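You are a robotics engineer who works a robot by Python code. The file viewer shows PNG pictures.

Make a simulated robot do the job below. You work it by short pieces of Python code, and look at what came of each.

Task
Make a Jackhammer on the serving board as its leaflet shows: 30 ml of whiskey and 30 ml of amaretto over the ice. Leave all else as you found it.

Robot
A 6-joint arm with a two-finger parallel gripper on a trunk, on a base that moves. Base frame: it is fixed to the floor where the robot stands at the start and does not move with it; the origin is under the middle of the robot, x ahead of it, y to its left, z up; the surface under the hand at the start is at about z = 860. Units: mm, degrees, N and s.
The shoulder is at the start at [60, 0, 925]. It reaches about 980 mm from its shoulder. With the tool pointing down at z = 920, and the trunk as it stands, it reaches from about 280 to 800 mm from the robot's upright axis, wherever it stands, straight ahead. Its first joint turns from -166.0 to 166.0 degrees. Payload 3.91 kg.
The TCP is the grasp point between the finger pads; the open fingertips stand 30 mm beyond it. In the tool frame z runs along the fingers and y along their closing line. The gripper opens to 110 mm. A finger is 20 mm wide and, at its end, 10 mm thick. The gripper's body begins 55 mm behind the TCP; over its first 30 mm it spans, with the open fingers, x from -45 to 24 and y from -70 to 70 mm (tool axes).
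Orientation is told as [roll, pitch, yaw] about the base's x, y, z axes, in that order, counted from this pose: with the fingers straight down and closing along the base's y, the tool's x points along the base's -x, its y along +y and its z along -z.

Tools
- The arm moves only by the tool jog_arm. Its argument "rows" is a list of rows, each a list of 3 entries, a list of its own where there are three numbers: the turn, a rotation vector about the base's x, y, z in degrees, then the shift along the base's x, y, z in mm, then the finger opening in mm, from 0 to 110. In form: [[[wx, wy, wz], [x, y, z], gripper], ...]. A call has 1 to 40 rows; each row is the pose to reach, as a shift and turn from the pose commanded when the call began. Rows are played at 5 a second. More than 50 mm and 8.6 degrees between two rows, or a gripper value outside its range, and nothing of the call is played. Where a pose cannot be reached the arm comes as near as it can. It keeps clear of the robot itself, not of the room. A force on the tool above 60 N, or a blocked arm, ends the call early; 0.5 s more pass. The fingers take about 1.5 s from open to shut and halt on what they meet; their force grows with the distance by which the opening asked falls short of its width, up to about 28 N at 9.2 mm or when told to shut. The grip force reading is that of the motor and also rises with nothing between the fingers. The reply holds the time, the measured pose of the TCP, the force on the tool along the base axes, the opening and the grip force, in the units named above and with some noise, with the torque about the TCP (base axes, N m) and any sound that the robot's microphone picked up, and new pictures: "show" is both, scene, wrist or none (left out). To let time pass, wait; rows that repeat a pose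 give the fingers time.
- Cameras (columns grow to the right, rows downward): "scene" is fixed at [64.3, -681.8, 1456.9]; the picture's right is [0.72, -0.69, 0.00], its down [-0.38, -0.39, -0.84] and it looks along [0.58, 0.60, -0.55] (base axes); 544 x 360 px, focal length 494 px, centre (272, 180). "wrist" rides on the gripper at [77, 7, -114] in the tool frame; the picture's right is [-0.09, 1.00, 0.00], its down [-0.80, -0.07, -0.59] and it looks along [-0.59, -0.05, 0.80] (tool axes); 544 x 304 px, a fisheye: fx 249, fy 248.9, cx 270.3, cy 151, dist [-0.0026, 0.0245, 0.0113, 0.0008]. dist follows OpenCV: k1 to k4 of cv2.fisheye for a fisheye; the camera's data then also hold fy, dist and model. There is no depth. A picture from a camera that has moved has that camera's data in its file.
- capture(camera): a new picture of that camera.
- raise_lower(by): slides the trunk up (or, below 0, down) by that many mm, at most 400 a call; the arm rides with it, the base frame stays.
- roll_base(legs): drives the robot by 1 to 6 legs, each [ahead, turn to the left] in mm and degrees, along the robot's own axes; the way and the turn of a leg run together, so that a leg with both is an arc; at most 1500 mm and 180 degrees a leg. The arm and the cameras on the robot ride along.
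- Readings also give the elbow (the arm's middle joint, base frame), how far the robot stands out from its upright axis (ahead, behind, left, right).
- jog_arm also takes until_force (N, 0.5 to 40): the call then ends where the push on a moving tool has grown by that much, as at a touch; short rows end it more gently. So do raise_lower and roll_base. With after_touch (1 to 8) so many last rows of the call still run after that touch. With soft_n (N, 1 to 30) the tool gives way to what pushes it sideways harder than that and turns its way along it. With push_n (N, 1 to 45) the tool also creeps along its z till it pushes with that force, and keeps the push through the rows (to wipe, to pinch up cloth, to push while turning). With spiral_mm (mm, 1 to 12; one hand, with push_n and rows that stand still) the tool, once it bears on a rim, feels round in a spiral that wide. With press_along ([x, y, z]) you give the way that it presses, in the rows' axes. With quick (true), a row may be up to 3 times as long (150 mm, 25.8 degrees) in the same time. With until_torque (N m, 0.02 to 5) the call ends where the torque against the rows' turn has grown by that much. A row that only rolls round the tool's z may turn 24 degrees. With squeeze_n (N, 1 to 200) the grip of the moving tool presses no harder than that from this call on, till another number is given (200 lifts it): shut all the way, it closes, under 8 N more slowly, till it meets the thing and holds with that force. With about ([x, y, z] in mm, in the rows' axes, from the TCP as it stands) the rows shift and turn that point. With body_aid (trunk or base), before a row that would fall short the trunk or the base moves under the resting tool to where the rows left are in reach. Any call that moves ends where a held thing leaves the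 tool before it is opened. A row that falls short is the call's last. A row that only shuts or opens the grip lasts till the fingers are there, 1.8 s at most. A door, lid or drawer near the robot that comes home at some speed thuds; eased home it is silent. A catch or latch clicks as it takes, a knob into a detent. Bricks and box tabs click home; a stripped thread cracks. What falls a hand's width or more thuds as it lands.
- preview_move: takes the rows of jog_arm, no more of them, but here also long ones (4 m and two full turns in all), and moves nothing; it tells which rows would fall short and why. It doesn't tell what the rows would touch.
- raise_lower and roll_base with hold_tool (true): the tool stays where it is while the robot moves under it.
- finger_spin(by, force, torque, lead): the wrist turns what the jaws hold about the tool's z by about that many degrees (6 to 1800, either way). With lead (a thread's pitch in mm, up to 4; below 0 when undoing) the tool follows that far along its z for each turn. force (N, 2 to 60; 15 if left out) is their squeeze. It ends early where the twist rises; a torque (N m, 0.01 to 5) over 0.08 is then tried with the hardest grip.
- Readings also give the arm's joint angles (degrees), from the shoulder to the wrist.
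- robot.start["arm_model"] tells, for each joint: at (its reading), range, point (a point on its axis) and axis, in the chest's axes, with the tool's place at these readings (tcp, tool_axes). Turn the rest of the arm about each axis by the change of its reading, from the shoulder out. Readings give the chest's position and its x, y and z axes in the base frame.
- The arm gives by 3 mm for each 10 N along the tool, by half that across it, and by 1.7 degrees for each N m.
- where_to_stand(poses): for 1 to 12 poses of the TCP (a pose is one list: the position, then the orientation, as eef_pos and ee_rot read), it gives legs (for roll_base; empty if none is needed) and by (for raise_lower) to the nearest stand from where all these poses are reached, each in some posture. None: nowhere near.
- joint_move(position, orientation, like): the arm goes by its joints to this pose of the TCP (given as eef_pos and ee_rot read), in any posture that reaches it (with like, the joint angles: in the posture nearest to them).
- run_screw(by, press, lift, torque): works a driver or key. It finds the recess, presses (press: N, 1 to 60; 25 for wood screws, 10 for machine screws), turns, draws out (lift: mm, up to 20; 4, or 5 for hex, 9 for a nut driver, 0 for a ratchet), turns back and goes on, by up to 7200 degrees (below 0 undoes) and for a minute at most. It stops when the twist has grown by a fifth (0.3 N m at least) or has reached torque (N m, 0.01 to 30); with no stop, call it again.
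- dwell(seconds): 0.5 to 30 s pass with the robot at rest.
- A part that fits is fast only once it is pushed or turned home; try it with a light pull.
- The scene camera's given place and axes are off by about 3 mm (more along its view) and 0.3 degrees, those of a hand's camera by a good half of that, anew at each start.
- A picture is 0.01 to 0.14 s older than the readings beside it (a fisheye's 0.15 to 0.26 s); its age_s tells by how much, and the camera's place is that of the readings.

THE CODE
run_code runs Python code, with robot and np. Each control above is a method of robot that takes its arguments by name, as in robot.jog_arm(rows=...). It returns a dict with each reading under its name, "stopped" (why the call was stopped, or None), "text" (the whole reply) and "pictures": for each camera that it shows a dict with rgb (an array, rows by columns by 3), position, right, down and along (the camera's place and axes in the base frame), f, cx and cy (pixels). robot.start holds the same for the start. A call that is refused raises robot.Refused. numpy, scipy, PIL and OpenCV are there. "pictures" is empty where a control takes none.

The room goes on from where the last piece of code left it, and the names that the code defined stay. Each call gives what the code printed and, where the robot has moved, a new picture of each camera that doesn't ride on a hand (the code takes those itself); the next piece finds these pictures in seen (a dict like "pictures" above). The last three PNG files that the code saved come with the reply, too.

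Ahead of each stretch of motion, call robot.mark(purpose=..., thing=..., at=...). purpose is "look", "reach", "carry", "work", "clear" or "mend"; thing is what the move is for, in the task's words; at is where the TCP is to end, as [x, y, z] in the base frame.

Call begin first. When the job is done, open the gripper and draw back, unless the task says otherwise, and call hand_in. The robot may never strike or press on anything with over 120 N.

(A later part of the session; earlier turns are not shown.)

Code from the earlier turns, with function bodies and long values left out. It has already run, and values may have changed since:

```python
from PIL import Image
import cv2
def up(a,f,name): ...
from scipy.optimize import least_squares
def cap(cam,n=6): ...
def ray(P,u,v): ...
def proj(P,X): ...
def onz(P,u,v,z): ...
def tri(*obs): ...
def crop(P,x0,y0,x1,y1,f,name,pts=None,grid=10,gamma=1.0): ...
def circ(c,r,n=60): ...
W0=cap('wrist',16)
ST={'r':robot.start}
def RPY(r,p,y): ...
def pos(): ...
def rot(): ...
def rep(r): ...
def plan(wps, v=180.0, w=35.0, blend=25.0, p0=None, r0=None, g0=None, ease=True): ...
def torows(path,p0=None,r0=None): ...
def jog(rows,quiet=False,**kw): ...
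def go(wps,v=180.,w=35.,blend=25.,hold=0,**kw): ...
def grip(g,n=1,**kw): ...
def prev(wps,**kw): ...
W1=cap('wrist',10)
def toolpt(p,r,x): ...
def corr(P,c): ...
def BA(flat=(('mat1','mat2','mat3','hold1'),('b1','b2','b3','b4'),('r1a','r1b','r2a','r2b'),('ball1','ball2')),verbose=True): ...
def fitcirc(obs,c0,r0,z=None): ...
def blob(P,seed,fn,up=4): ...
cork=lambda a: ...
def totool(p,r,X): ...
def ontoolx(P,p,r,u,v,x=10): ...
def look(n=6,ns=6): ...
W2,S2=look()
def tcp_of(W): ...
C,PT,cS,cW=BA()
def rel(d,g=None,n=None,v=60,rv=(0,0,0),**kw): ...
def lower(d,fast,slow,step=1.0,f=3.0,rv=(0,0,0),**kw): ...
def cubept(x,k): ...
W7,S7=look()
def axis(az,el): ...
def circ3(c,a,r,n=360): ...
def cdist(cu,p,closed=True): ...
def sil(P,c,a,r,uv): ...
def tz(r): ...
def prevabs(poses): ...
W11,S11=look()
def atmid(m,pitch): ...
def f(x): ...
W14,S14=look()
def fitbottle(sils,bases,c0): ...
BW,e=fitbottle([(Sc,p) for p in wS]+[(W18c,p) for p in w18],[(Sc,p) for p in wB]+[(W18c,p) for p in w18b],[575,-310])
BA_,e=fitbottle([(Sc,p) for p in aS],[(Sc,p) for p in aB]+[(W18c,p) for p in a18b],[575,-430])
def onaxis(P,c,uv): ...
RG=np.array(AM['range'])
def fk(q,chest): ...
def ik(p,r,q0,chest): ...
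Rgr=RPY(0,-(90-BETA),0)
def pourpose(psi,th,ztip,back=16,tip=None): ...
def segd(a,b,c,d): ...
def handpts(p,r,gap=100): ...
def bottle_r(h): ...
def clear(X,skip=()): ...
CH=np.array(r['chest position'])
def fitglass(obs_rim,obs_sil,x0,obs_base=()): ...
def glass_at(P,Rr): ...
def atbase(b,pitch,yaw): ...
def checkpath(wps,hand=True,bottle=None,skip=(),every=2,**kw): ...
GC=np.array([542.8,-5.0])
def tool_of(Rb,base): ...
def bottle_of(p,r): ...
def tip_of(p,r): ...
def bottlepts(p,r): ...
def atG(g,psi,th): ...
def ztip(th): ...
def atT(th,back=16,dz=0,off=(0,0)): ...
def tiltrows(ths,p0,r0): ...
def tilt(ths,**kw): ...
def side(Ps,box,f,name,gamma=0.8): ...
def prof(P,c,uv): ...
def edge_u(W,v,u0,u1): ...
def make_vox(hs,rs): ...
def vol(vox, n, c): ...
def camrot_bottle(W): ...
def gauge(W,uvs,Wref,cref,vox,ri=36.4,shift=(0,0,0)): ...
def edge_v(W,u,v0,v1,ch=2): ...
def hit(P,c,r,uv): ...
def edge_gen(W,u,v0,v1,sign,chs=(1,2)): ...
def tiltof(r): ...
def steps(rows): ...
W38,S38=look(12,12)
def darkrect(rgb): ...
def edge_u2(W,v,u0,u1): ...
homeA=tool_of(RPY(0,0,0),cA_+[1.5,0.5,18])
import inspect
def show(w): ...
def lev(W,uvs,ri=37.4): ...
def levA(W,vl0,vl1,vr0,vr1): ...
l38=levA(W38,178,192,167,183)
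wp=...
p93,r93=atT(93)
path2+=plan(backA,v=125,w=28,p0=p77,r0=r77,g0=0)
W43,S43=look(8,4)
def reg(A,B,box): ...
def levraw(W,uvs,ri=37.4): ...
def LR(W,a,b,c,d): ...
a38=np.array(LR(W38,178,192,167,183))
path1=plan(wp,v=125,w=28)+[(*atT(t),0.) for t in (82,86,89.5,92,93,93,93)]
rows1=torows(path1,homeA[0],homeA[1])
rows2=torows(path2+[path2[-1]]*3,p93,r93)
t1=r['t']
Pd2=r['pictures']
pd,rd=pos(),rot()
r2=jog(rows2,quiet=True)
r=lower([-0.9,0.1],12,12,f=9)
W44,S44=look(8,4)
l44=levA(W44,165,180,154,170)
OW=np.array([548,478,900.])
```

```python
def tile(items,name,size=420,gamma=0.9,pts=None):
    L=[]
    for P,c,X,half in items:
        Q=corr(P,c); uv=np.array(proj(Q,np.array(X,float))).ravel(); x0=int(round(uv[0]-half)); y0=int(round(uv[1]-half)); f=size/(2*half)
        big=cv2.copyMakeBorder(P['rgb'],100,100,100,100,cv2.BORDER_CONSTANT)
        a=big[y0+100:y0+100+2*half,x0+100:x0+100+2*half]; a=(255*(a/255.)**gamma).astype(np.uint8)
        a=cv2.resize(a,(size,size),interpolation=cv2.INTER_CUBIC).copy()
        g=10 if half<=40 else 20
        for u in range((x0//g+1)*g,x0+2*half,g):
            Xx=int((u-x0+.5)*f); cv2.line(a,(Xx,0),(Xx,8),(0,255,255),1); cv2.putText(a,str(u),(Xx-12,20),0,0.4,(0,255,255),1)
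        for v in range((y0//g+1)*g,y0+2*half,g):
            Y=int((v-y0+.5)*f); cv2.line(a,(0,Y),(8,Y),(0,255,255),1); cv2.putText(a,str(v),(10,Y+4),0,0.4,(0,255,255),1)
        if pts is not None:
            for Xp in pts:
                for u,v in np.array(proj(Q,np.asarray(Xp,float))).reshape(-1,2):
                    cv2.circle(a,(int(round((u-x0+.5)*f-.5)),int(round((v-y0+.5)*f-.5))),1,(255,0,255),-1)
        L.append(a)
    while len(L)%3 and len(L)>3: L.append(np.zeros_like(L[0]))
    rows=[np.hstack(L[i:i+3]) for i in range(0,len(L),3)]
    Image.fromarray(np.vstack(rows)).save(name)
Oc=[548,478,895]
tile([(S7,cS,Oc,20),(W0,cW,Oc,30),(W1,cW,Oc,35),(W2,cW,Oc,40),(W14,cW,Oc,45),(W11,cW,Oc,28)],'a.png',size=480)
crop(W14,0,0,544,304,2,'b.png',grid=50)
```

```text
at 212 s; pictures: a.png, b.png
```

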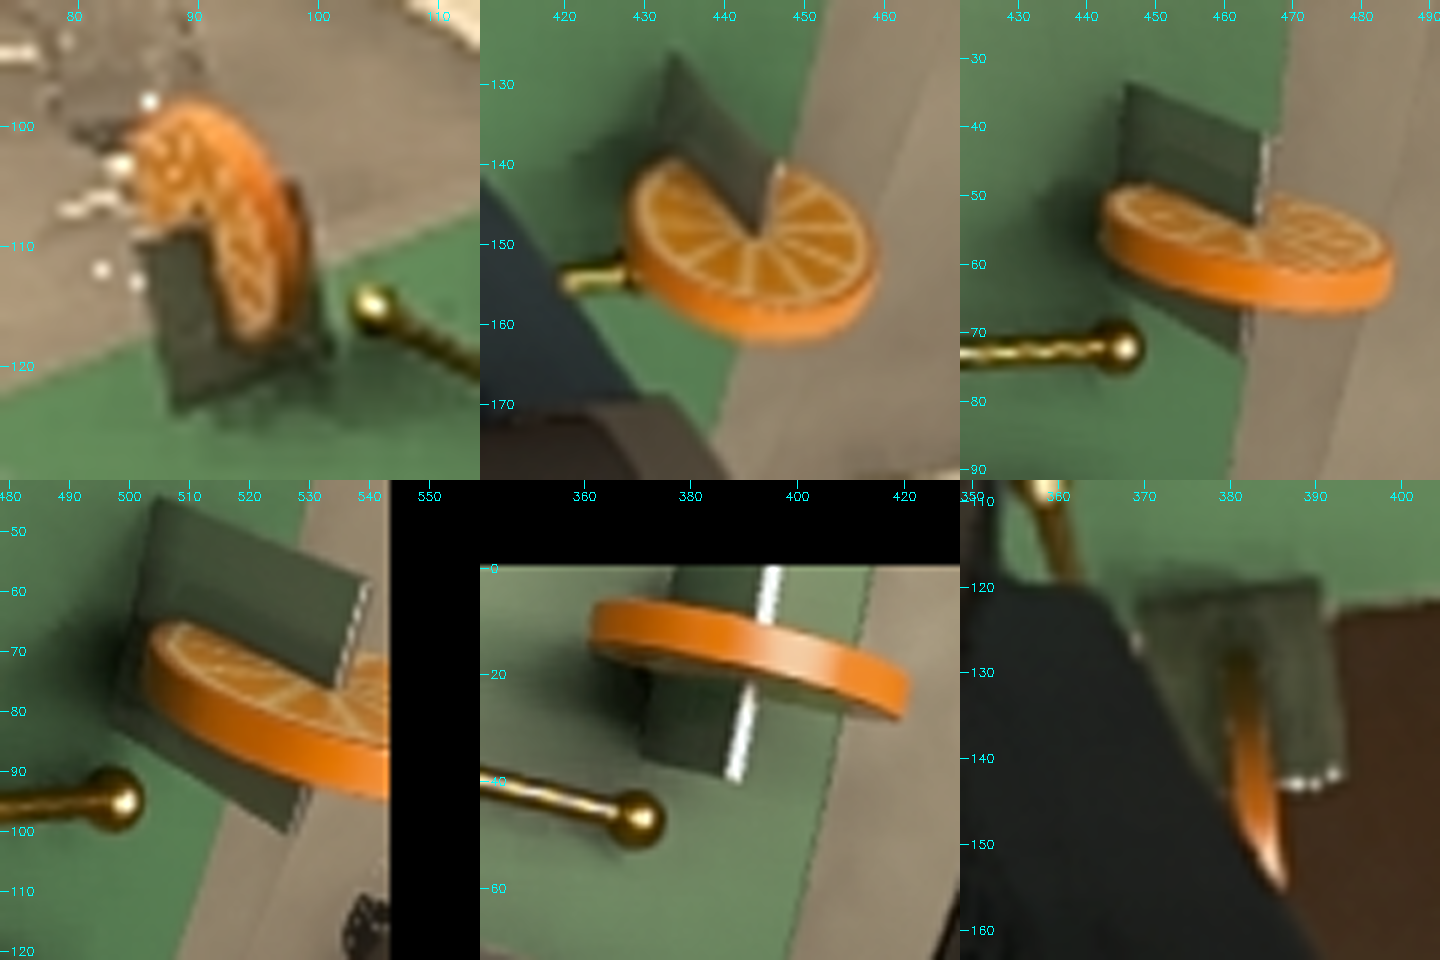

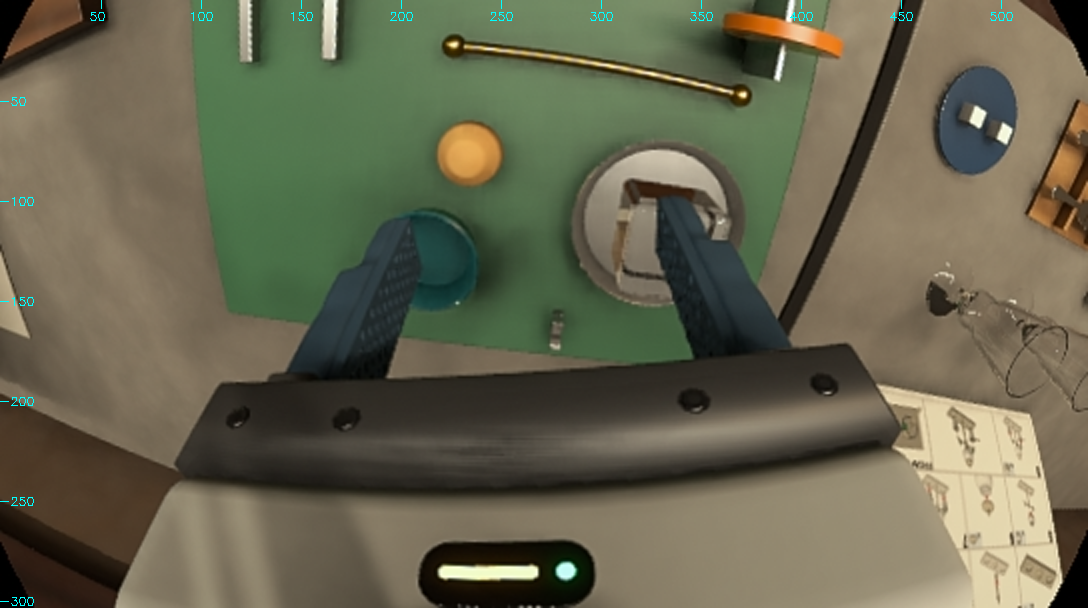

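```python
def tri2(obs):
    A=np.zeros((3,3));b=np.zeros(3)
    for P,uv in obs:
        d=ray(P,*uv); d=d/np.linalg.norm(d); M=np.eye(3)-np.outer(d,d); A+=M; b+=M@P['position']
    X=np.linalg.solve(A,b); return X,[np.round(np.array(proj(P,X)).ravel()-uv,1).tolist() for P,uv in obs]
c_=lambda W:corr(W,cW); s_=lambda S:corr(S,cS)
print(tri2([(c_(W0),(447,140)),(c_(W1),(466.3,42)),(c_(W2),(539.5,58.5)),(s_(S7),(84.5,109)),(c_(W11),(392.5,142))]))
print(tri2([(c_(W1),(462.5,74)),(c_(W2),(527,100.5)),(c_(W14),(388.5,40)),(s_(S7),(97.7,104.3))]))
print('notch',tri2([(c_(W0),(444,149.3)),(c_(W1),(464.5,54.8)),(c_(W2),(534,76.5))]))
def omask(rgb):
    a=rgb.astype(float); R,Gc,B=a[...,0],a[...,1],a[...,2]
    return np.clip(((R-Gc)-12)/30,0,1)*np.clip((R-B-35)/20,0,1)
def edgepts(P,X,half,m=None):
    uv=np.array(proj(P,np.array(X,float))).ravel(); m=omask(P['rgb']) if m is None else m
    x0,y0=int(max(0,uv[0]-half)),int(max(0,uv[1]-half)); sub=m[y0:int(uv[1]+half),x0:int(uv[0]+half)]
    big=cv2.resize(sub.astype(np.float32),None,fx=6,fy=6,interpolation=cv2.INTER_LINEAR)>0.5
    cs,_=cv2.findContours(big.astype(np.uint8),cv2.RETR_EXTERNAL,cv2.CHAIN_APPROX_NONE); c=max(cs,key=cv2.contourArea)
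    h=cv2.convexHull(c)[:,0,:].astype(float); h=(h+.5)/6-.5+[x0,y0]
    return h[(h[:,0]<542)&(h[:,1]>1)]
def discpts(x,n=60):
    c=np.array(x[:3]); r,t,az,ln=x[3:7]; Rr=RPY(0,0,az)*RPY(0,ln,0); a=np.linspace(0,2*np.pi,n,endpoint=False)
    return np.concatenate([Rr.apply(np.stack([np.full(n,s*t/2),r*np.cos(a),r*np.sin(a)],1))+c for s in(-1,1)])
def hulldist(uv,pts):
    h=cv2.convexHull(uv.astype(np.float32)); return np.array([cv2.pointPolygonTest(h,(float(u),float(v)),True) for u,v in pts])
obsO=[(c_(W0),30),(c_(W1),35),(c_(W2),45),(c_(W14),42),(s_(S7),14)]
EO=[(P,edgepts(P,Oc,h)) for P,h in obsO]
f=lambda x:np.concatenate([hulldist(np.array(proj(P,discpts(x))).reshape(-1,2),e) for P,e in EO])
sO=least_squares(f,[548,478,900,27,7,6.5,0],diff_step=None,x_scale=1,loss='soft_l1',f_scale=0.5,jac=lambda x:np.stack([(f(x+0.05*e)-f(x-0.05*e))/0.1 for e in np.eye(7)],1))
print(sO.x,np.sqrt(np.mean(sO.fun**2)))
tile([(S7,cS,Oc,20),(W0,cW,Oc,30),(W1,cW,Oc,35),(W2,cW,Oc,40),(W14,cW,Oc,45),(W11,cW,Oc,28)],'a.png',size=480,pts=[discpts(sO.x)])
```

```text
(array([521.7, 475.2, 908.3]), [[0.4, 0.9], [0.2, -2.9], [-1.7, 1.6], [-0.1, -0.0], [-0.5, 0.1]])
(array([560. , 477.2, 910.6]), [[-0.1, -3.3], [-1.0, 1.0], [-0.5, 2.1], [0.0, -0.7]])
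notch (array([538. , 475.4, 909.1]), [[0.7, 0.6], [-0.1, -2.0], [-1.6, 1.8]])
[540.1 475.1 908.8  26.2  10.2   4.4  -2.8] 1.5199481182723735
at 212 s; pictures: a.png
```

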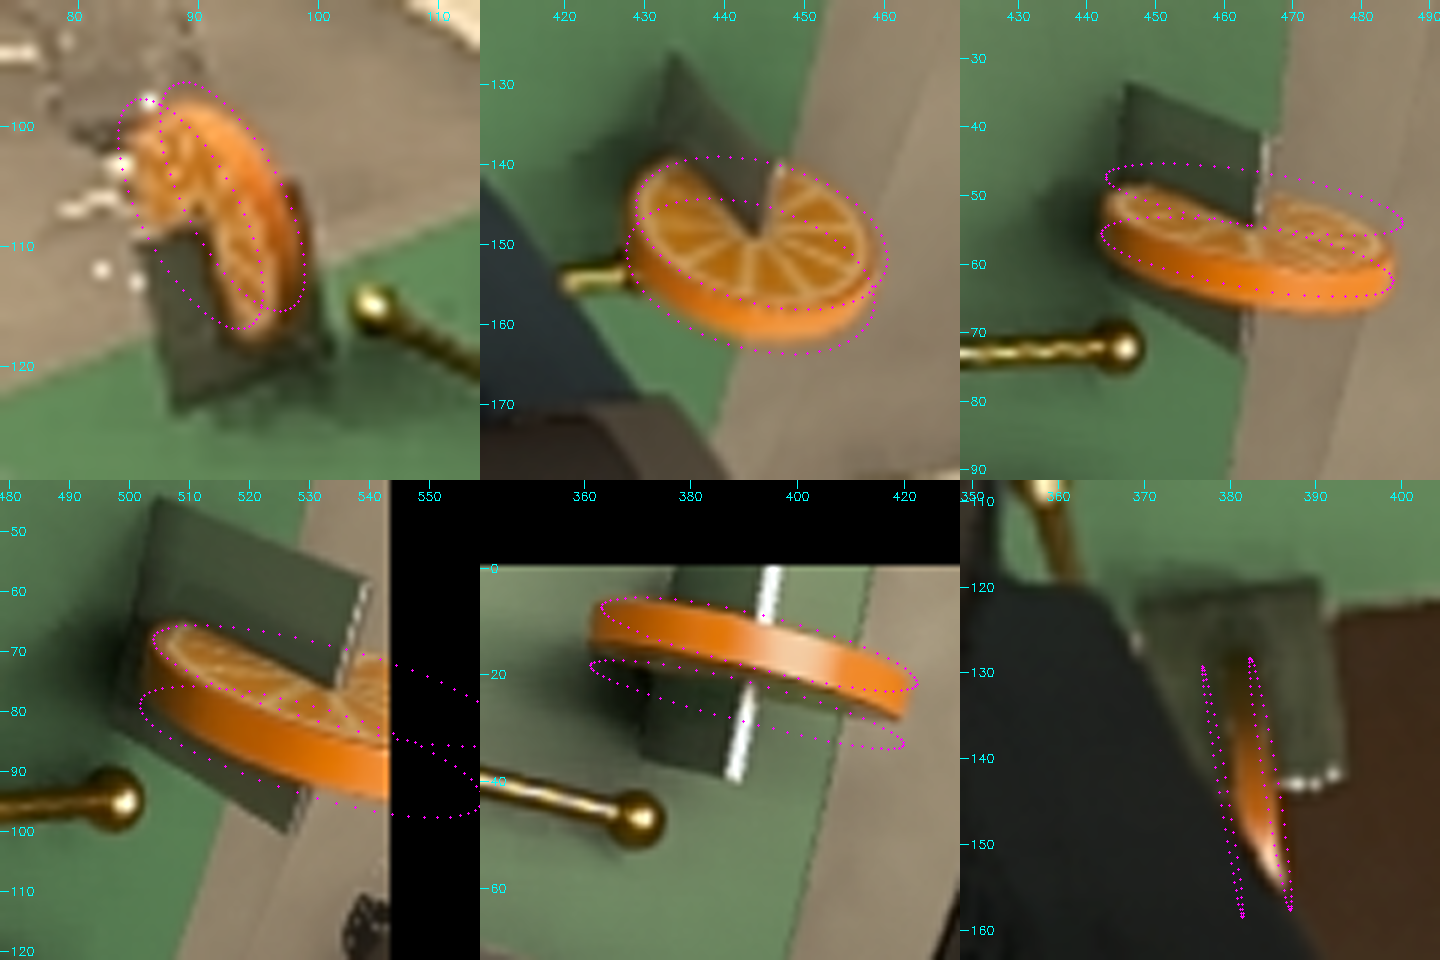

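```python
CH=np.array(ST['r']['chest position'],float)+(CH-np.array([-110.4,0.4,1060.8]))*0
CH=np.array([-111.,0,1061.5])
q0=np.array(ST['r']['joint angles']); print(fk(q0,CH)[0],pos())
BA_old=BA_; print(BA_,BW)
def armpts(q):
    P,Rr,pts=fk(q,CH); L=[]
    for a,b,rad in ((pts[2],pts[4],55),):
        for s in np.linspace(0,1,8):
            c=a+(b-a)*s
            for d in np.vstack([np.eye(3),-np.eye(3)]): L.append(c+rad*d)
    return np.array(L)
def simjm(qa,qb,gap):
    mins={}; dev=0; pa=fk(qa,CH)[0]; pb=fk(qb,CH)[0]; tr=[]
    for s in np.linspace(0,1,41):
        q=qa+(qb-qa)*s; P,Rr,_=fk(q,CH); tr.append(P)
        c=clear(np.vstack([handpts(P,Rr,gap),armpts(q)]))
        for k,v in c.items(): mins[k]=min(mins.get(k,999),v)
        u=(pb-pa)/np.linalg.norm(pb-pa); e=P-pa; dev=max(dev,np.linalg.norm(e-(e@u)*u))
    return mins,round(dev),np.array(tr)[::5].round(0)
for A in ([400,-316,1034],[390,-380,1040],[360,-340,1050]):
    qa,e=ik(np.array(A,float),Rgr,q0,CH)
    for B,yaw in (([400,-30,1050],15.7),([380,200,1060],95),([400,330,1050],95),([430,400,1040],95)):
        az=np.degrees(np.arctan2(B[1],B[0]+111))
        qb,e2=ik(np.array(B,float),RPY(0,0,yaw),[-az,20,0,105,0,55,az-yaw],CH)
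        m,dev,tr=simjm(qa,qb,36); print(A,B,qa.round(0),qb.round(0),round(e+e2,2),m,dev)
```

```text
[ 576.9 -434.2  976.4] [ 576.4 -435.9  976. ]
[ 581.2 -439.8   38.9  863. ] [ 583.9 -316.3   37.8  863.5]
[400, -316, 1034] [400, -30, 1050] [ 51.  25.   0. 128. -62. -58.  25.] [  4.  14.   0. 112.  -0.  54. -20.] 0.0 {'w': 61, 'a': 103, 'glass': 84, 'z': 969, 'leaf': 238} 64
[400, -316, 1034] [380, 200, 1060] [ 51.  25.   0. 128. -62. -58.  25.] [-25.  16.   0. 107.   0.  57. -70.] 0.0 {'w': 33, 'a': 116, 'glass': -6, 'z': 969, 'leaf': 188} 132
[400, -316, 1034] [400, 330, 1050] [ 51.  25.   0. 128. -62. -58.  25.] [-36.  27.   0.  92.   0.  61. -59.] 0.0 {'w': 16, 'a': 108, 'glass': -22, 'z': 969, 'leaf': 136} 181
[400, -316, 1034] [430, 400, 1040] [ 51.  25.   0. 128. -62. -58.  25.] [-40.  37.   0.  76.   0.  66. -55.] 0.0 {'w': -1, 'a': 98, 'glass': 15, 'z': 963, 'leaf': 96} 213
[390, -380, 1040] [400, -30, 1050] [ 57.  29.   0. 120. -70. -59.  31.] [  4.  14.   0. 112.  -0.  54. -20.] 0.0 {'w': 45, 'a': 74, 'glass': 84, 'z': 975, 'leaf': 235} 80
[390, -380, 1040] [380, 200, 1060] [ 57.  29.   0. 120. -70. -59.  31.] [-25.  16.   0. 107.   0.  57. -70.] 0.0 {'w': 4, 'a': 70, 'glass': 6, 'z': 975, 'leaf': 179} 157
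[390, -380, 1040] [400, 330, 1050] [ 57.  29.   0. 120. -70. -59.  31.] [-36.  27.   0.  92.   0.  61. -59.] 0.0 {'w': -24, 'a': 58, 'glass': 4, 'z': 975, 'leaf': 122} 207
[390, -380, 1040] [430, 400, 1040] [ 57.  29.   0. 120. -70. -59.  31.] [-40.  37.   0.  76.   0.  66. -55.] 0.0 {'w': -37, 'a': 44, 'glass': 34, 'z': 973, 'leaf': 82} 240
[360, -340, 1050] [400, -30, 1050] [ 58.  23.   0. 128. -69. -60.  28.] [  4.  14.   0. 112.  -0.  54. -20.] 0.0 {'w': 73, 'a': 108, 'glass': 88, 'z': 985, 'leaf': 254} 83
[360, -340, 1050] [380, 200, 1060] [ 58.  23.   0. 128. -69. -60.  28.] [-25.  16.   0. 107.   0.  57. -70.] 0.0 {'w': 38, 'a': 112, 'glass': 8, 'z': 985, 'leaf': 197} 152
[360, -340, 1050] [400, 330, 1050] [ 58.  23.   0. 128. -69. -60.  28.] [-36.  27.   0.  92.   0.  61. -59.] 0.0 {'w': 11, 'a': 97, 'glass': -15, 'z': 981, 'leaf': 141} 203
[360, -340, 1050] [430, 400, 1040] [ 58.  23.   0. 128. -69. -60.  28.] [-40.  37.   0.  76.   0.  66. -55.] 0.0 {'w': -13, 'a': 81, 'glass': 25, 'z': 975, 'leaf': 102} 238
at 212 s; pictures: none, as the robot has not moved
```

```python
A_=np.array([360,-340,1050.]); B_=np.array([380,-10,1060.])
qa,e=ik(A_,Rgr,q0,CH); qb,e2=ik(B_,RPY(0,0,15.7),[1,20,0,105,0,55,-17],CH); print(qb,simjm(qa,qb,36))
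wpr=[(pos()-95*tz(Rgr),Rgr,100),(A_,Rgr,36)]
checkpath(wpr,v=170,w=35,g0=100,skip=('a',))
robot.mark(purpose='clear',thing='amaretto bottle',at=A_.tolist())
r=grip(100)
W45,S45=look(3,3)
crop(W45,0,0,544,304,2,'a.png',grid=50)
```

```text
[  1.3  10.2   0.  115.3  -0.   54.6 -17. ] ({'w': 77, 'a': 117, 'glass': 95, 'z': 985, 'leaf': 260}, 82, array([[ 360., -340., 1050.],
       [ 394., -342., 1044.],
       [ 419., -333., 1040.],
       [ 436., -310., 1038.],
       [ 445., -274., 1036.],
       [ 444., -224., 1035.],
       [ 434., -161., 1037.],
       [ 412.,  -88., 1044.],
       [ 380.,  -10., 1060.]]))
10 rows; limit flag 0.0 {'w': 15, 'glass': 303, 'z': 914, 'leaf': 132} 
 qmin [ 45.7  22.9   0.   87.7 -69.3 -59.8  28.2] qmax [ 57.7  50.3   0.  128.2 -66.2 -48.1  39.4] step [2.3 3.8 0.  6.  1.1 2.1 2.3]
{'t': 213.5, 'eef_pos': [574.9, -435.0, 974.2], 'ee_rot': [-1.7, -72.8, 1.5], 'contact_force': [-0.9, 0.0, -0.4], 'moment': [-0.01, 0.02, 0.02], 'finger_gap': 99.7, 'finger_force': 0.1, 'joint angles': [45.1, 51.3, 0.0, 86.4, -65.8, -47.7, 39.5], 'stopped': None}
   ['mean force: [-0.07, -0.01, -0.85]', "joints allow a turn about the tool's z of: [130.0, -210.0]"]
cam in tool [  77.3    5.7 -113.5] cam [ 443.6 -429.4  933.9]
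at 214 s; pictures: scene, a.png
```

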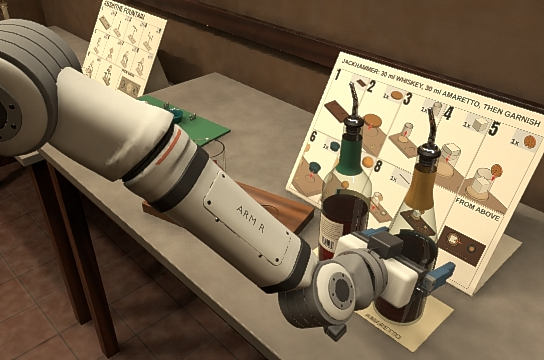

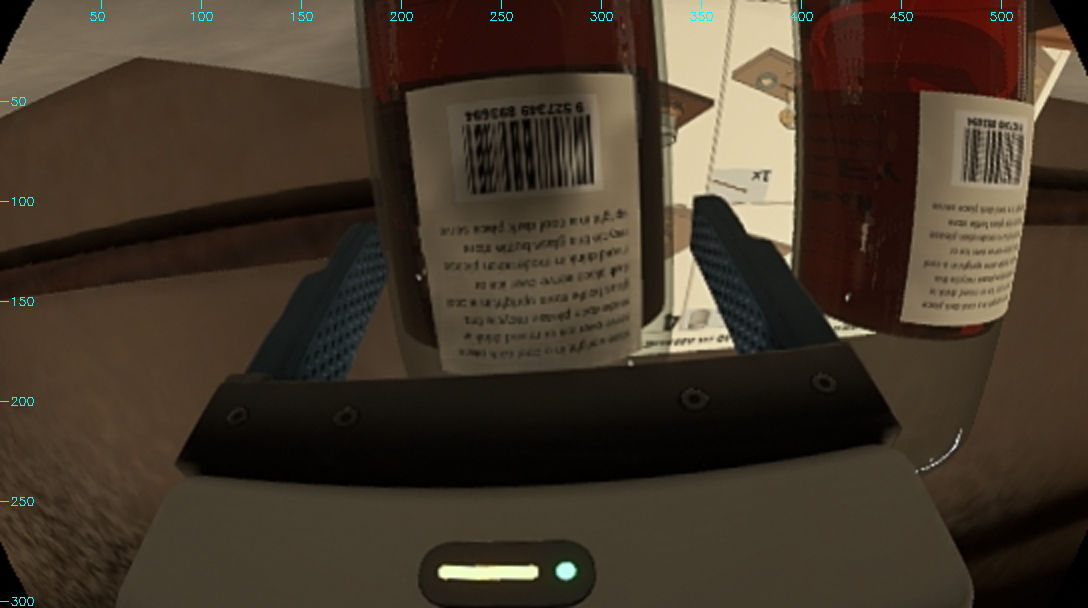

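```python
wpr=[(pos()-95*tz(Rgr),Rgr,100),(A_,Rgr,36)]
r=go(wpr,v=160,w=35)
assert r['stopped'] is None
robot.mark(purpose='reach',thing='orange wheel',at=[540,476,943])
r=robot.joint_move(position=B_.tolist(),orientation=[0,0,15.7],like=qb.round(1).tolist()); ST['r']=r; rep(r)
assert r['stopped'] is None
r=robot.roll_base(legs=[[110,0]]); ST['r']=r; rep(r); print(r['robot x, y, heading'],r['chest position'])
CH=np.array(r['chest position'],float)
S46=cap('scene',8); W46=cap('wrist',6)
print(darkrect(S46['rgb']))
crop(S46,60,60,340,280,4,'a.png',grid=20)
```

```text
{'t': 216.2, 'eef_pos': [362.3, -339.4, 1050.7], 'ee_rot': [0.6, -72.9, -0.7], 'contact_force': [0.0, 0.0, -0.6], 'moment': [-0.03, -0.02, -0.03], 'finger_gap': 35.6, 'finger_force': 0.0, 'joint angles': [57.3, 22.8, 0.0, 128.2, -68.9, -59.4, 28.4], 'stopped': None}
   ["joints allow a turn about the tool's z of: [140.0, -200.0]"]
{'t': 219.3, 'eef_pos': [380.0, -9.6, 1060.4], 'ee_rot': [0.1, 0.3, 15.6], 'contact_force': [0.3, 0.7, -0.4], 'moment': [0.01, -0.01, -0.02], 'finger_gap': 35.6, 'finger_force': 0.0, 'joint angles': [1.2, 10.4, 0.0, 115.0, 0.0, 54.9, -16.9], 'stopped': None}
{'t': 220.6, 'eef_pos': [488.9, -9.7, 1059.7], 'ee_rot': [0.0, 0.1, 15.5], 'contact_force': [-0.8, -0.4, -1.0], 'moment': [-0.02, 0.01, 0.02], 'finger_gap': 35.6, 'finger_force': 0.0, 'joint angles': [1.3, 10.3, 0.0, 115.1, 0.0, 54.7, -16.9], 'stopped': None}
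[-3.4, -1.1, 0.1] [-4.4, 0.5, 1062.0]
(np.float64(173.41), np.float64(181.76), 41)
at 221 s; pictures: scene, a.png
```

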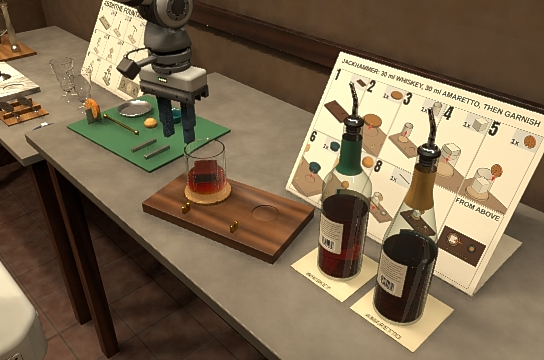

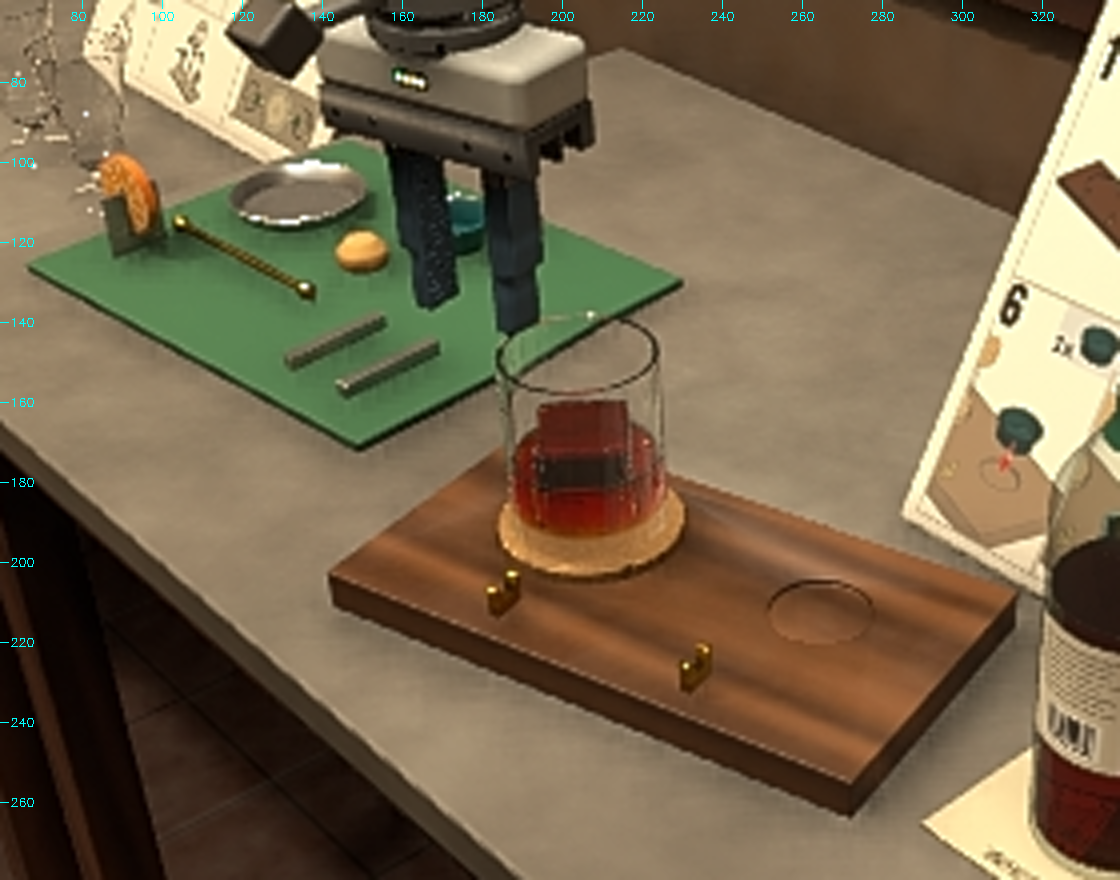

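```python
W46['p']=pos(); W46['r']=rot()
crop(W46,0,0,544,304,2,'a.png',grid=50,pts=[circ3(np.array([GC[0],GC[1],984.7]),38)] if False else None)
crop(S46,280,50,544,300,5,'b.png',grid=0)
LF=np.array([720,-440,920.])
for i in range(0,47):
    W=globals().get('W%d'%i)
    if W is None: continue
    P=corr(W,cW); d=LF-P['position']; 
    if d@P['along']<=0: continue
    uv=np.array(proj(P,LF)).ravel()
    if 0<uv[0]<544 and 0<uv[1]<304: print(i,uv.round(0),'dist',round(np.linalg.norm(d)),'cam',P['position'].round(0))
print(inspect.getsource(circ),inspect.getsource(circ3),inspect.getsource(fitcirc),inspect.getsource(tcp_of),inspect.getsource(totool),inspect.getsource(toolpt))
```

```text
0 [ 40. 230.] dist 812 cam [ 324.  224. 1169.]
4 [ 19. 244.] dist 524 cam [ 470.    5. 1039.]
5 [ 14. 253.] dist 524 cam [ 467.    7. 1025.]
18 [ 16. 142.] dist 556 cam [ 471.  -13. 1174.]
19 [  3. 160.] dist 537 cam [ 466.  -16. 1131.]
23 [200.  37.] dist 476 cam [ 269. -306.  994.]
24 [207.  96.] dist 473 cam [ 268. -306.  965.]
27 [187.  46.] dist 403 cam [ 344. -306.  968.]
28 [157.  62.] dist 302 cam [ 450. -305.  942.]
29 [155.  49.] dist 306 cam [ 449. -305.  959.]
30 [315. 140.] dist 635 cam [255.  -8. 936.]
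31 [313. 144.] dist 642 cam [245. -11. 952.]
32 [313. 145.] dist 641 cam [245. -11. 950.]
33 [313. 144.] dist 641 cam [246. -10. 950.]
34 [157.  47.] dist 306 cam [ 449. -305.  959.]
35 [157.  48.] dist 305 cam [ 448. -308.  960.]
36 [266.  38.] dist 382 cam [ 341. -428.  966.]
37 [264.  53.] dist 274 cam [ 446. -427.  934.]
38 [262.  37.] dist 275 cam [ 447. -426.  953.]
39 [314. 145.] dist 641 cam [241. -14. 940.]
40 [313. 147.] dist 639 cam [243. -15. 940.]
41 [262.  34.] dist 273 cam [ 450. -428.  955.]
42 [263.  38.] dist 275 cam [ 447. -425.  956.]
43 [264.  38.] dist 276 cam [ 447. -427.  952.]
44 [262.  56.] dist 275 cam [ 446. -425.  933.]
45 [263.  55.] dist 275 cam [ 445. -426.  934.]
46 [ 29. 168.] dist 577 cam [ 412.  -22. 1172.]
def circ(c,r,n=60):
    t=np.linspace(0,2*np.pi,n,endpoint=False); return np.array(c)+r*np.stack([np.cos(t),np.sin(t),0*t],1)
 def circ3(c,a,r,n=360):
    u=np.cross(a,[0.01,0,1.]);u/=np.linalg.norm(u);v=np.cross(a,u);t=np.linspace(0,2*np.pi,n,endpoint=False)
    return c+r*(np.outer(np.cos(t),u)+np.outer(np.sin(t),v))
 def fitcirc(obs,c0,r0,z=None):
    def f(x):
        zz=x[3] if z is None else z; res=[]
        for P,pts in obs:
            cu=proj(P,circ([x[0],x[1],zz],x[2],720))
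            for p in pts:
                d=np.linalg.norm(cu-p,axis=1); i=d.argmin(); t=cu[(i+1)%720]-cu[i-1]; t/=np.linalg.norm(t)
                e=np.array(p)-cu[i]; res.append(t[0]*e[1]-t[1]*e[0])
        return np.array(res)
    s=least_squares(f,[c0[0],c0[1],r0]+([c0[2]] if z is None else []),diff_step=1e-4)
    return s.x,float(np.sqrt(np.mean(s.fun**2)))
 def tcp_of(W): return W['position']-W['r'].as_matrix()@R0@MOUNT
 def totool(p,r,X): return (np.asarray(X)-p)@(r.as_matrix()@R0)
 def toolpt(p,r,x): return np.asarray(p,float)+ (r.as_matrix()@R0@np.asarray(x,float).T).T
at 221 s; pictures: a.png, b.png
```

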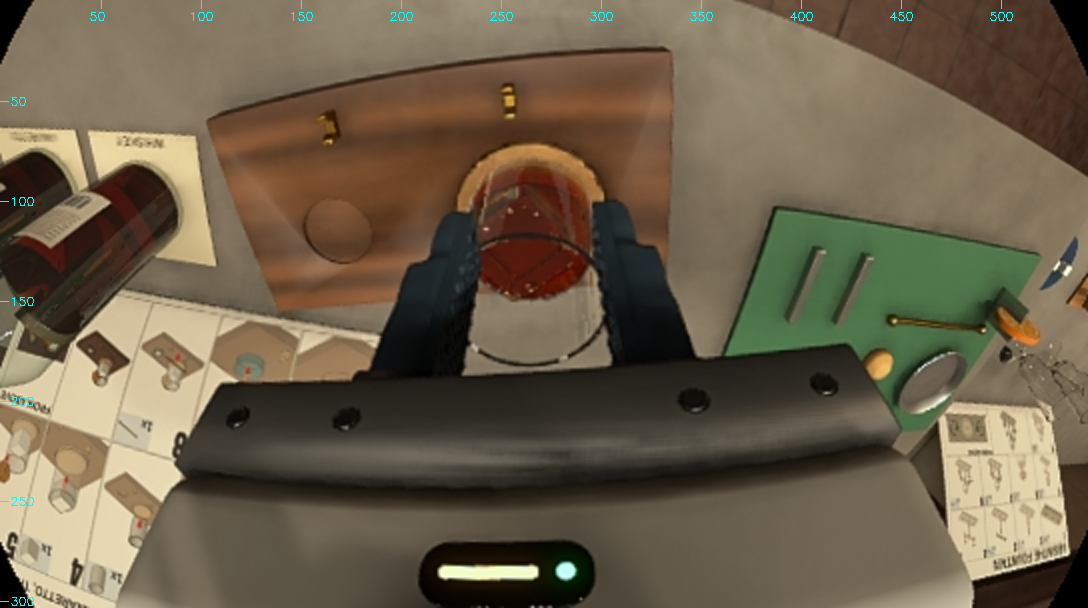

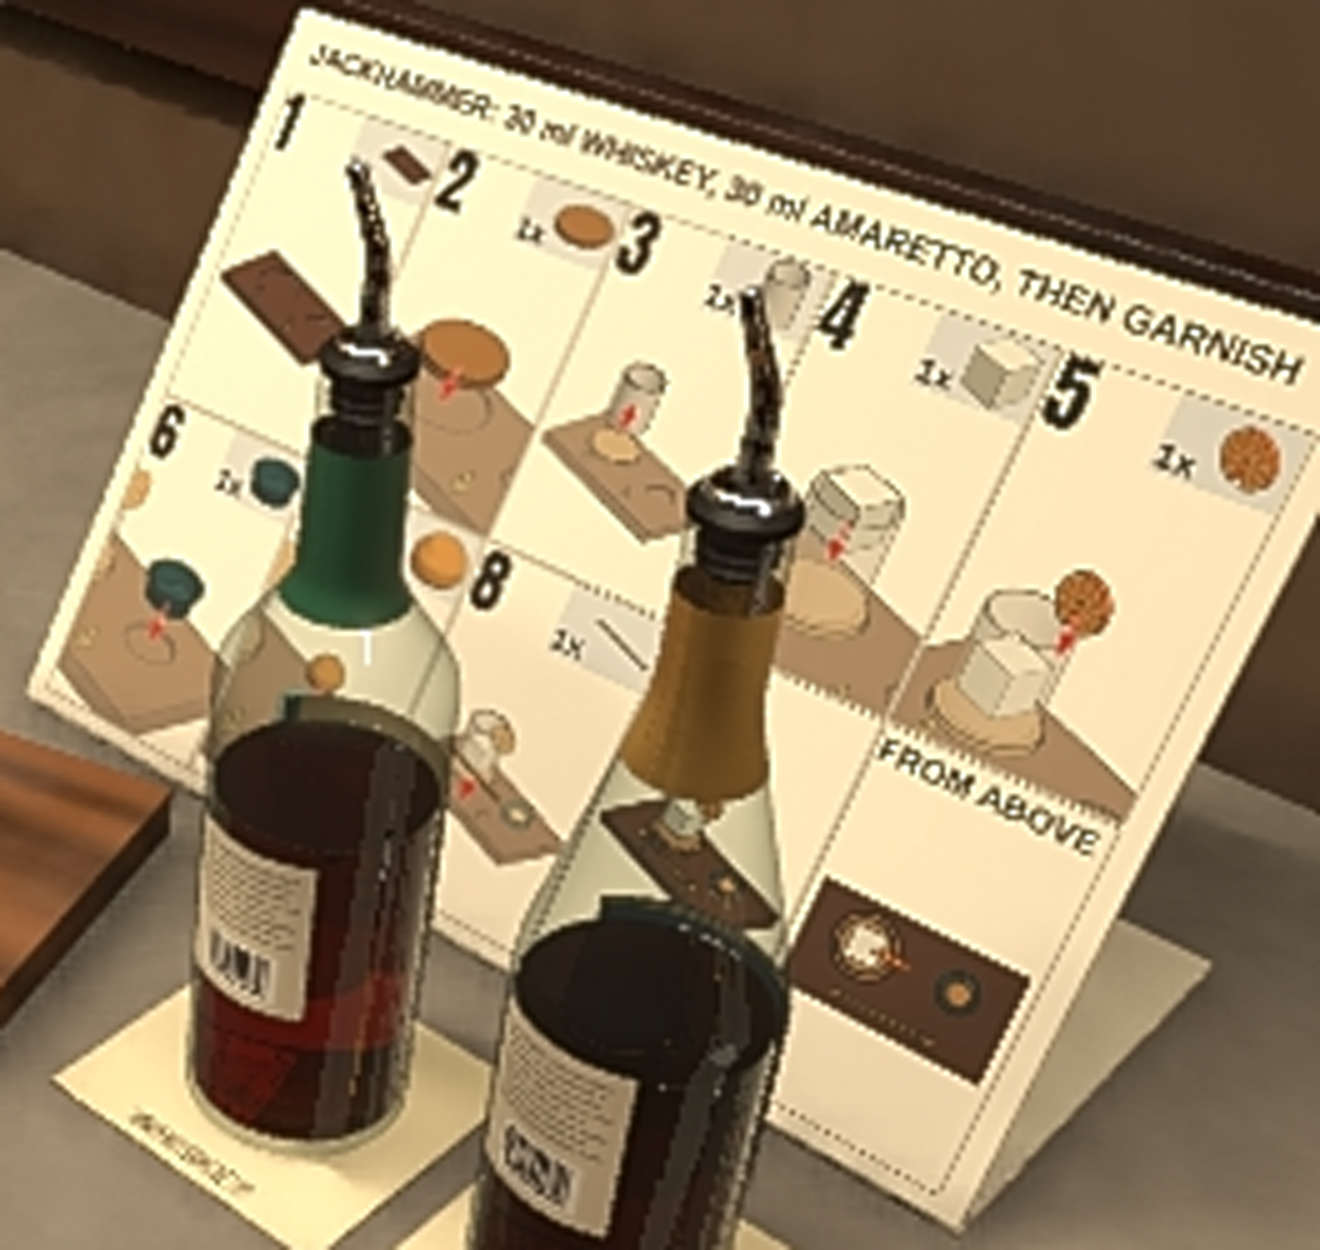

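```python
print('neighbour glass base',onz(c_(W14),470,147,860))
Rw=RPY(0,0,96)
wpw=[([530,300,1050],RPY(0,0,75),36),([540.5,476,1010],Rw,36),([540.5,476,982],Rw,36,90)]
checkpath(wpw,v=210,w=38)
robot.mark(purpose='reach',thing='orange wheel',at=[540,476,943])
r=go(wpw,v=210,w=38,hold=1)
W47,S47=look(8,6)
crop(W47,0,0,544,304,2,'a.png',grid=50)
tile([(S47,cS,Oc,40),(W47,cW,[540,476,910],70)],'b.png',size=640,pts=[discpts([540.5,476,908.5,25,7,6,0])])
```

```text
neighbour glass base [642.6 685.1 860. ]
16 rows; limit flag 0.0 {'w': 256, 'a': 372, 'glass': 43, 'z': 952, 'leaf': 999} 
 qmin [-44.4  10.7   0.   63.8  -0.   54.6 -51.6] qmax [  0.1  48.5   0.  114.7   0.   68.6 -17.4] step [4.9 5.  0.  7.7 0.  2.7 4. ]
{'t': 224.1, 'eef_pos': [541.9, 474.9, 981.2], 'ee_rot': [0.1, -0.1, 96.0], 'contact_force': [-0.1, -0.3, 0.7], 'moment': [-0.02, -0.05, -0.01], 'finger_gap': 35.6, 'finger_force': 0.1, 'joint angles': [-44.4, 48.4, 0.0, 65.0, 0.1, 66.6, -51.8], 'stopped': None}
   ["joints allow a turn about the tool's z of: [220.0, -120.0]"]
cam in tool [  76.7    7.8 -115.1] cam [ 542.4  397.6 1096.2]
at 224 s; pictures: scene, a.png, b.png
```

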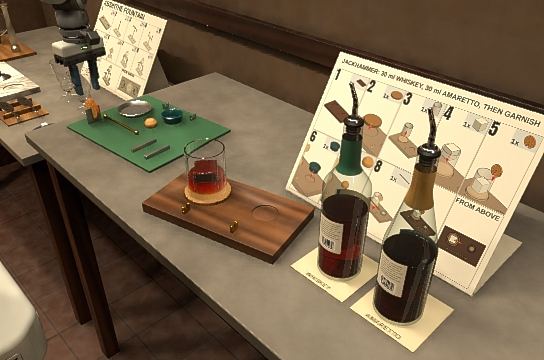

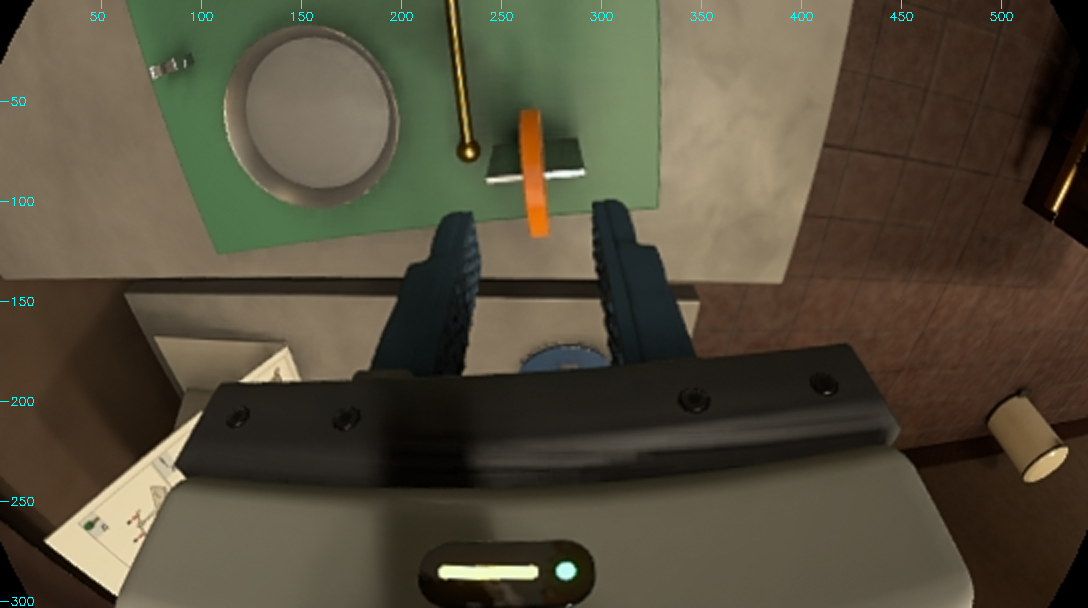

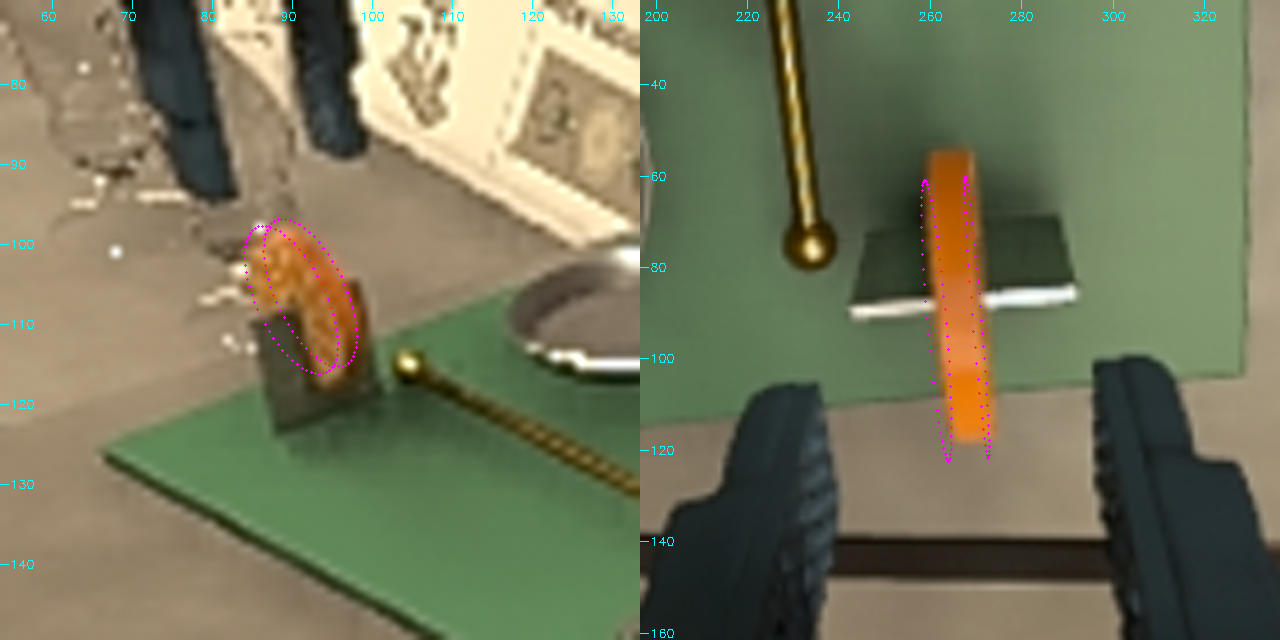

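```python
P=c_(W47); print('tcp by cam',tcp_of(W47),pos())
bl=onz(P,246,72,864.5); br=onz(P,288,68.7,864.5); print(bl,br,np.degrees(np.arctan2(*(bl-br)[1::-1])),np.linalg.norm(bl-br))
for z in (902,905,908,911): 
    a=onz(P,242.5,90,z); b=onz(P,292,86,z); print(z,a,b,np.linalg.norm(a-b))
eO=edgepts(P,[540,474,908],42); eS=edgepts(s_(S47),Oc,14)
for zc in (903,906,909):
    f=lambda x:hulldist(np.array(proj(P,discpts([x[0],x[1],zc,x[2],x[3],x[4],0],120))).reshape(-1,2),eO)
    s=least_squares(f,[540,474,25,7,6],loss='soft_l1',f_scale=0.5,jac=lambda x:np.stack([(f(x+0.05*e)-f(x-0.05*e))/0.1 for e in np.eye(5)],1)); print(zc,s.x,np.sqrt(np.mean(s.fun**2)))
print('scene holder top',tri2([(P,(292,86)),(s_(S47),(84.5,109))]),tri2([(P,(242.5,90)),(s_(S47),(97.7,104.3))]), tri2([(P,(288,68.7)),(s_(S47),(87.7,124))]))
print('ball',tri2([(P,(233.7,75)),(s_(S47),(104.5,115))]))
```

```text
tcp by cam [540.1 475.2 982.9] [541.9 474.9 981.2]
[560.2 474.2 864.5] [520.1 470.3 864.5] 5.600943997869729 40.2886083075292
902 [560.1 477.6 902. ] [519.2 473.4 902. ] 41.11405863008918
905 [559.8 476.4 905. ] [519.5 472.3 905. ] 40.47290330913581
908 [559.4 475.2 908. ] [519.8 471.1 908. ] 39.83174798818258
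911 [559.1 473.9 911. ] [520.1 469.9 911. ] 39.19059266722921
903 [539.5 474.3  26.6   8.    5.9] 0.38878958024493215
906 [539.5 473.1  26.2   7.9   5.9] 0.38881383810632747
909 [539.5 471.9  25.8   7.7   5.9] 0.38881197469042655
scene holder top (array([520. , 470.1, 910.6]), [[0.1, 0.1], [0.0, 0.0]]) (array([558.9, 474.6, 909.7]), [[0.4, 0.2], [0.1, -0.0]]) (array([519.8, 469.5, 868.1]), [[0.6, 0.4], [0.3, 0.0]])
ball (array([570.5, 473.5, 875.4]), [[0.2, 0.1], [0.1, -0.0]])
at 224 s; pictures: none, as the robot has not moved
```

```python
robot.mark(purpose='reach',thing='orange wheel',at=[540,472,944])
rows=[[[0,0,0],[-0.2,-1.2,-6],32],[[0,0,0],[-0.4,-2.6,-17],28],[[0,0,0],[-0.5,-3,-28],25],[[0,0,0],[-0.5,-3,-35.5],22],[[0,0,0],[-0.5,-3,-38],20],[[0,0,0],[-0.5,-3,-38],0]]
r=jog(rows,squeeze_n=12)
W48,S48=look(8,6); print(tcp_of(W48))
crop(W48,150,20,390,200,4,'a.png',grid=20)
crop(S48,50,60,140,140,8,'b.png')
```

```text
{'t': 226.3, 'eef_pos': [541.0, 472.7, 944.0], 'ee_rot': [0.2, -0.1, 96.0], 'contact_force': [-0.7, 0.8, 0.1], 'moment': [0.02, 0.02, -0.01], 'finger_gap': 6.3, 'finger_force': 21.8, 'joint angles': [-44.3, 50.3, 0.0, 67.4, 0.2, 62.3, -51.9], 'stopped': None}
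   ["joints allow a turn about the tool's z of: [220.0, -120.0]"]
cam in tool [  77.6    8.6 -114.8] cam [ 541.   394.5 1058.7]
[538.5 472.1 945.4]
at 226 s; pictures: scene, a.png, b.png
```

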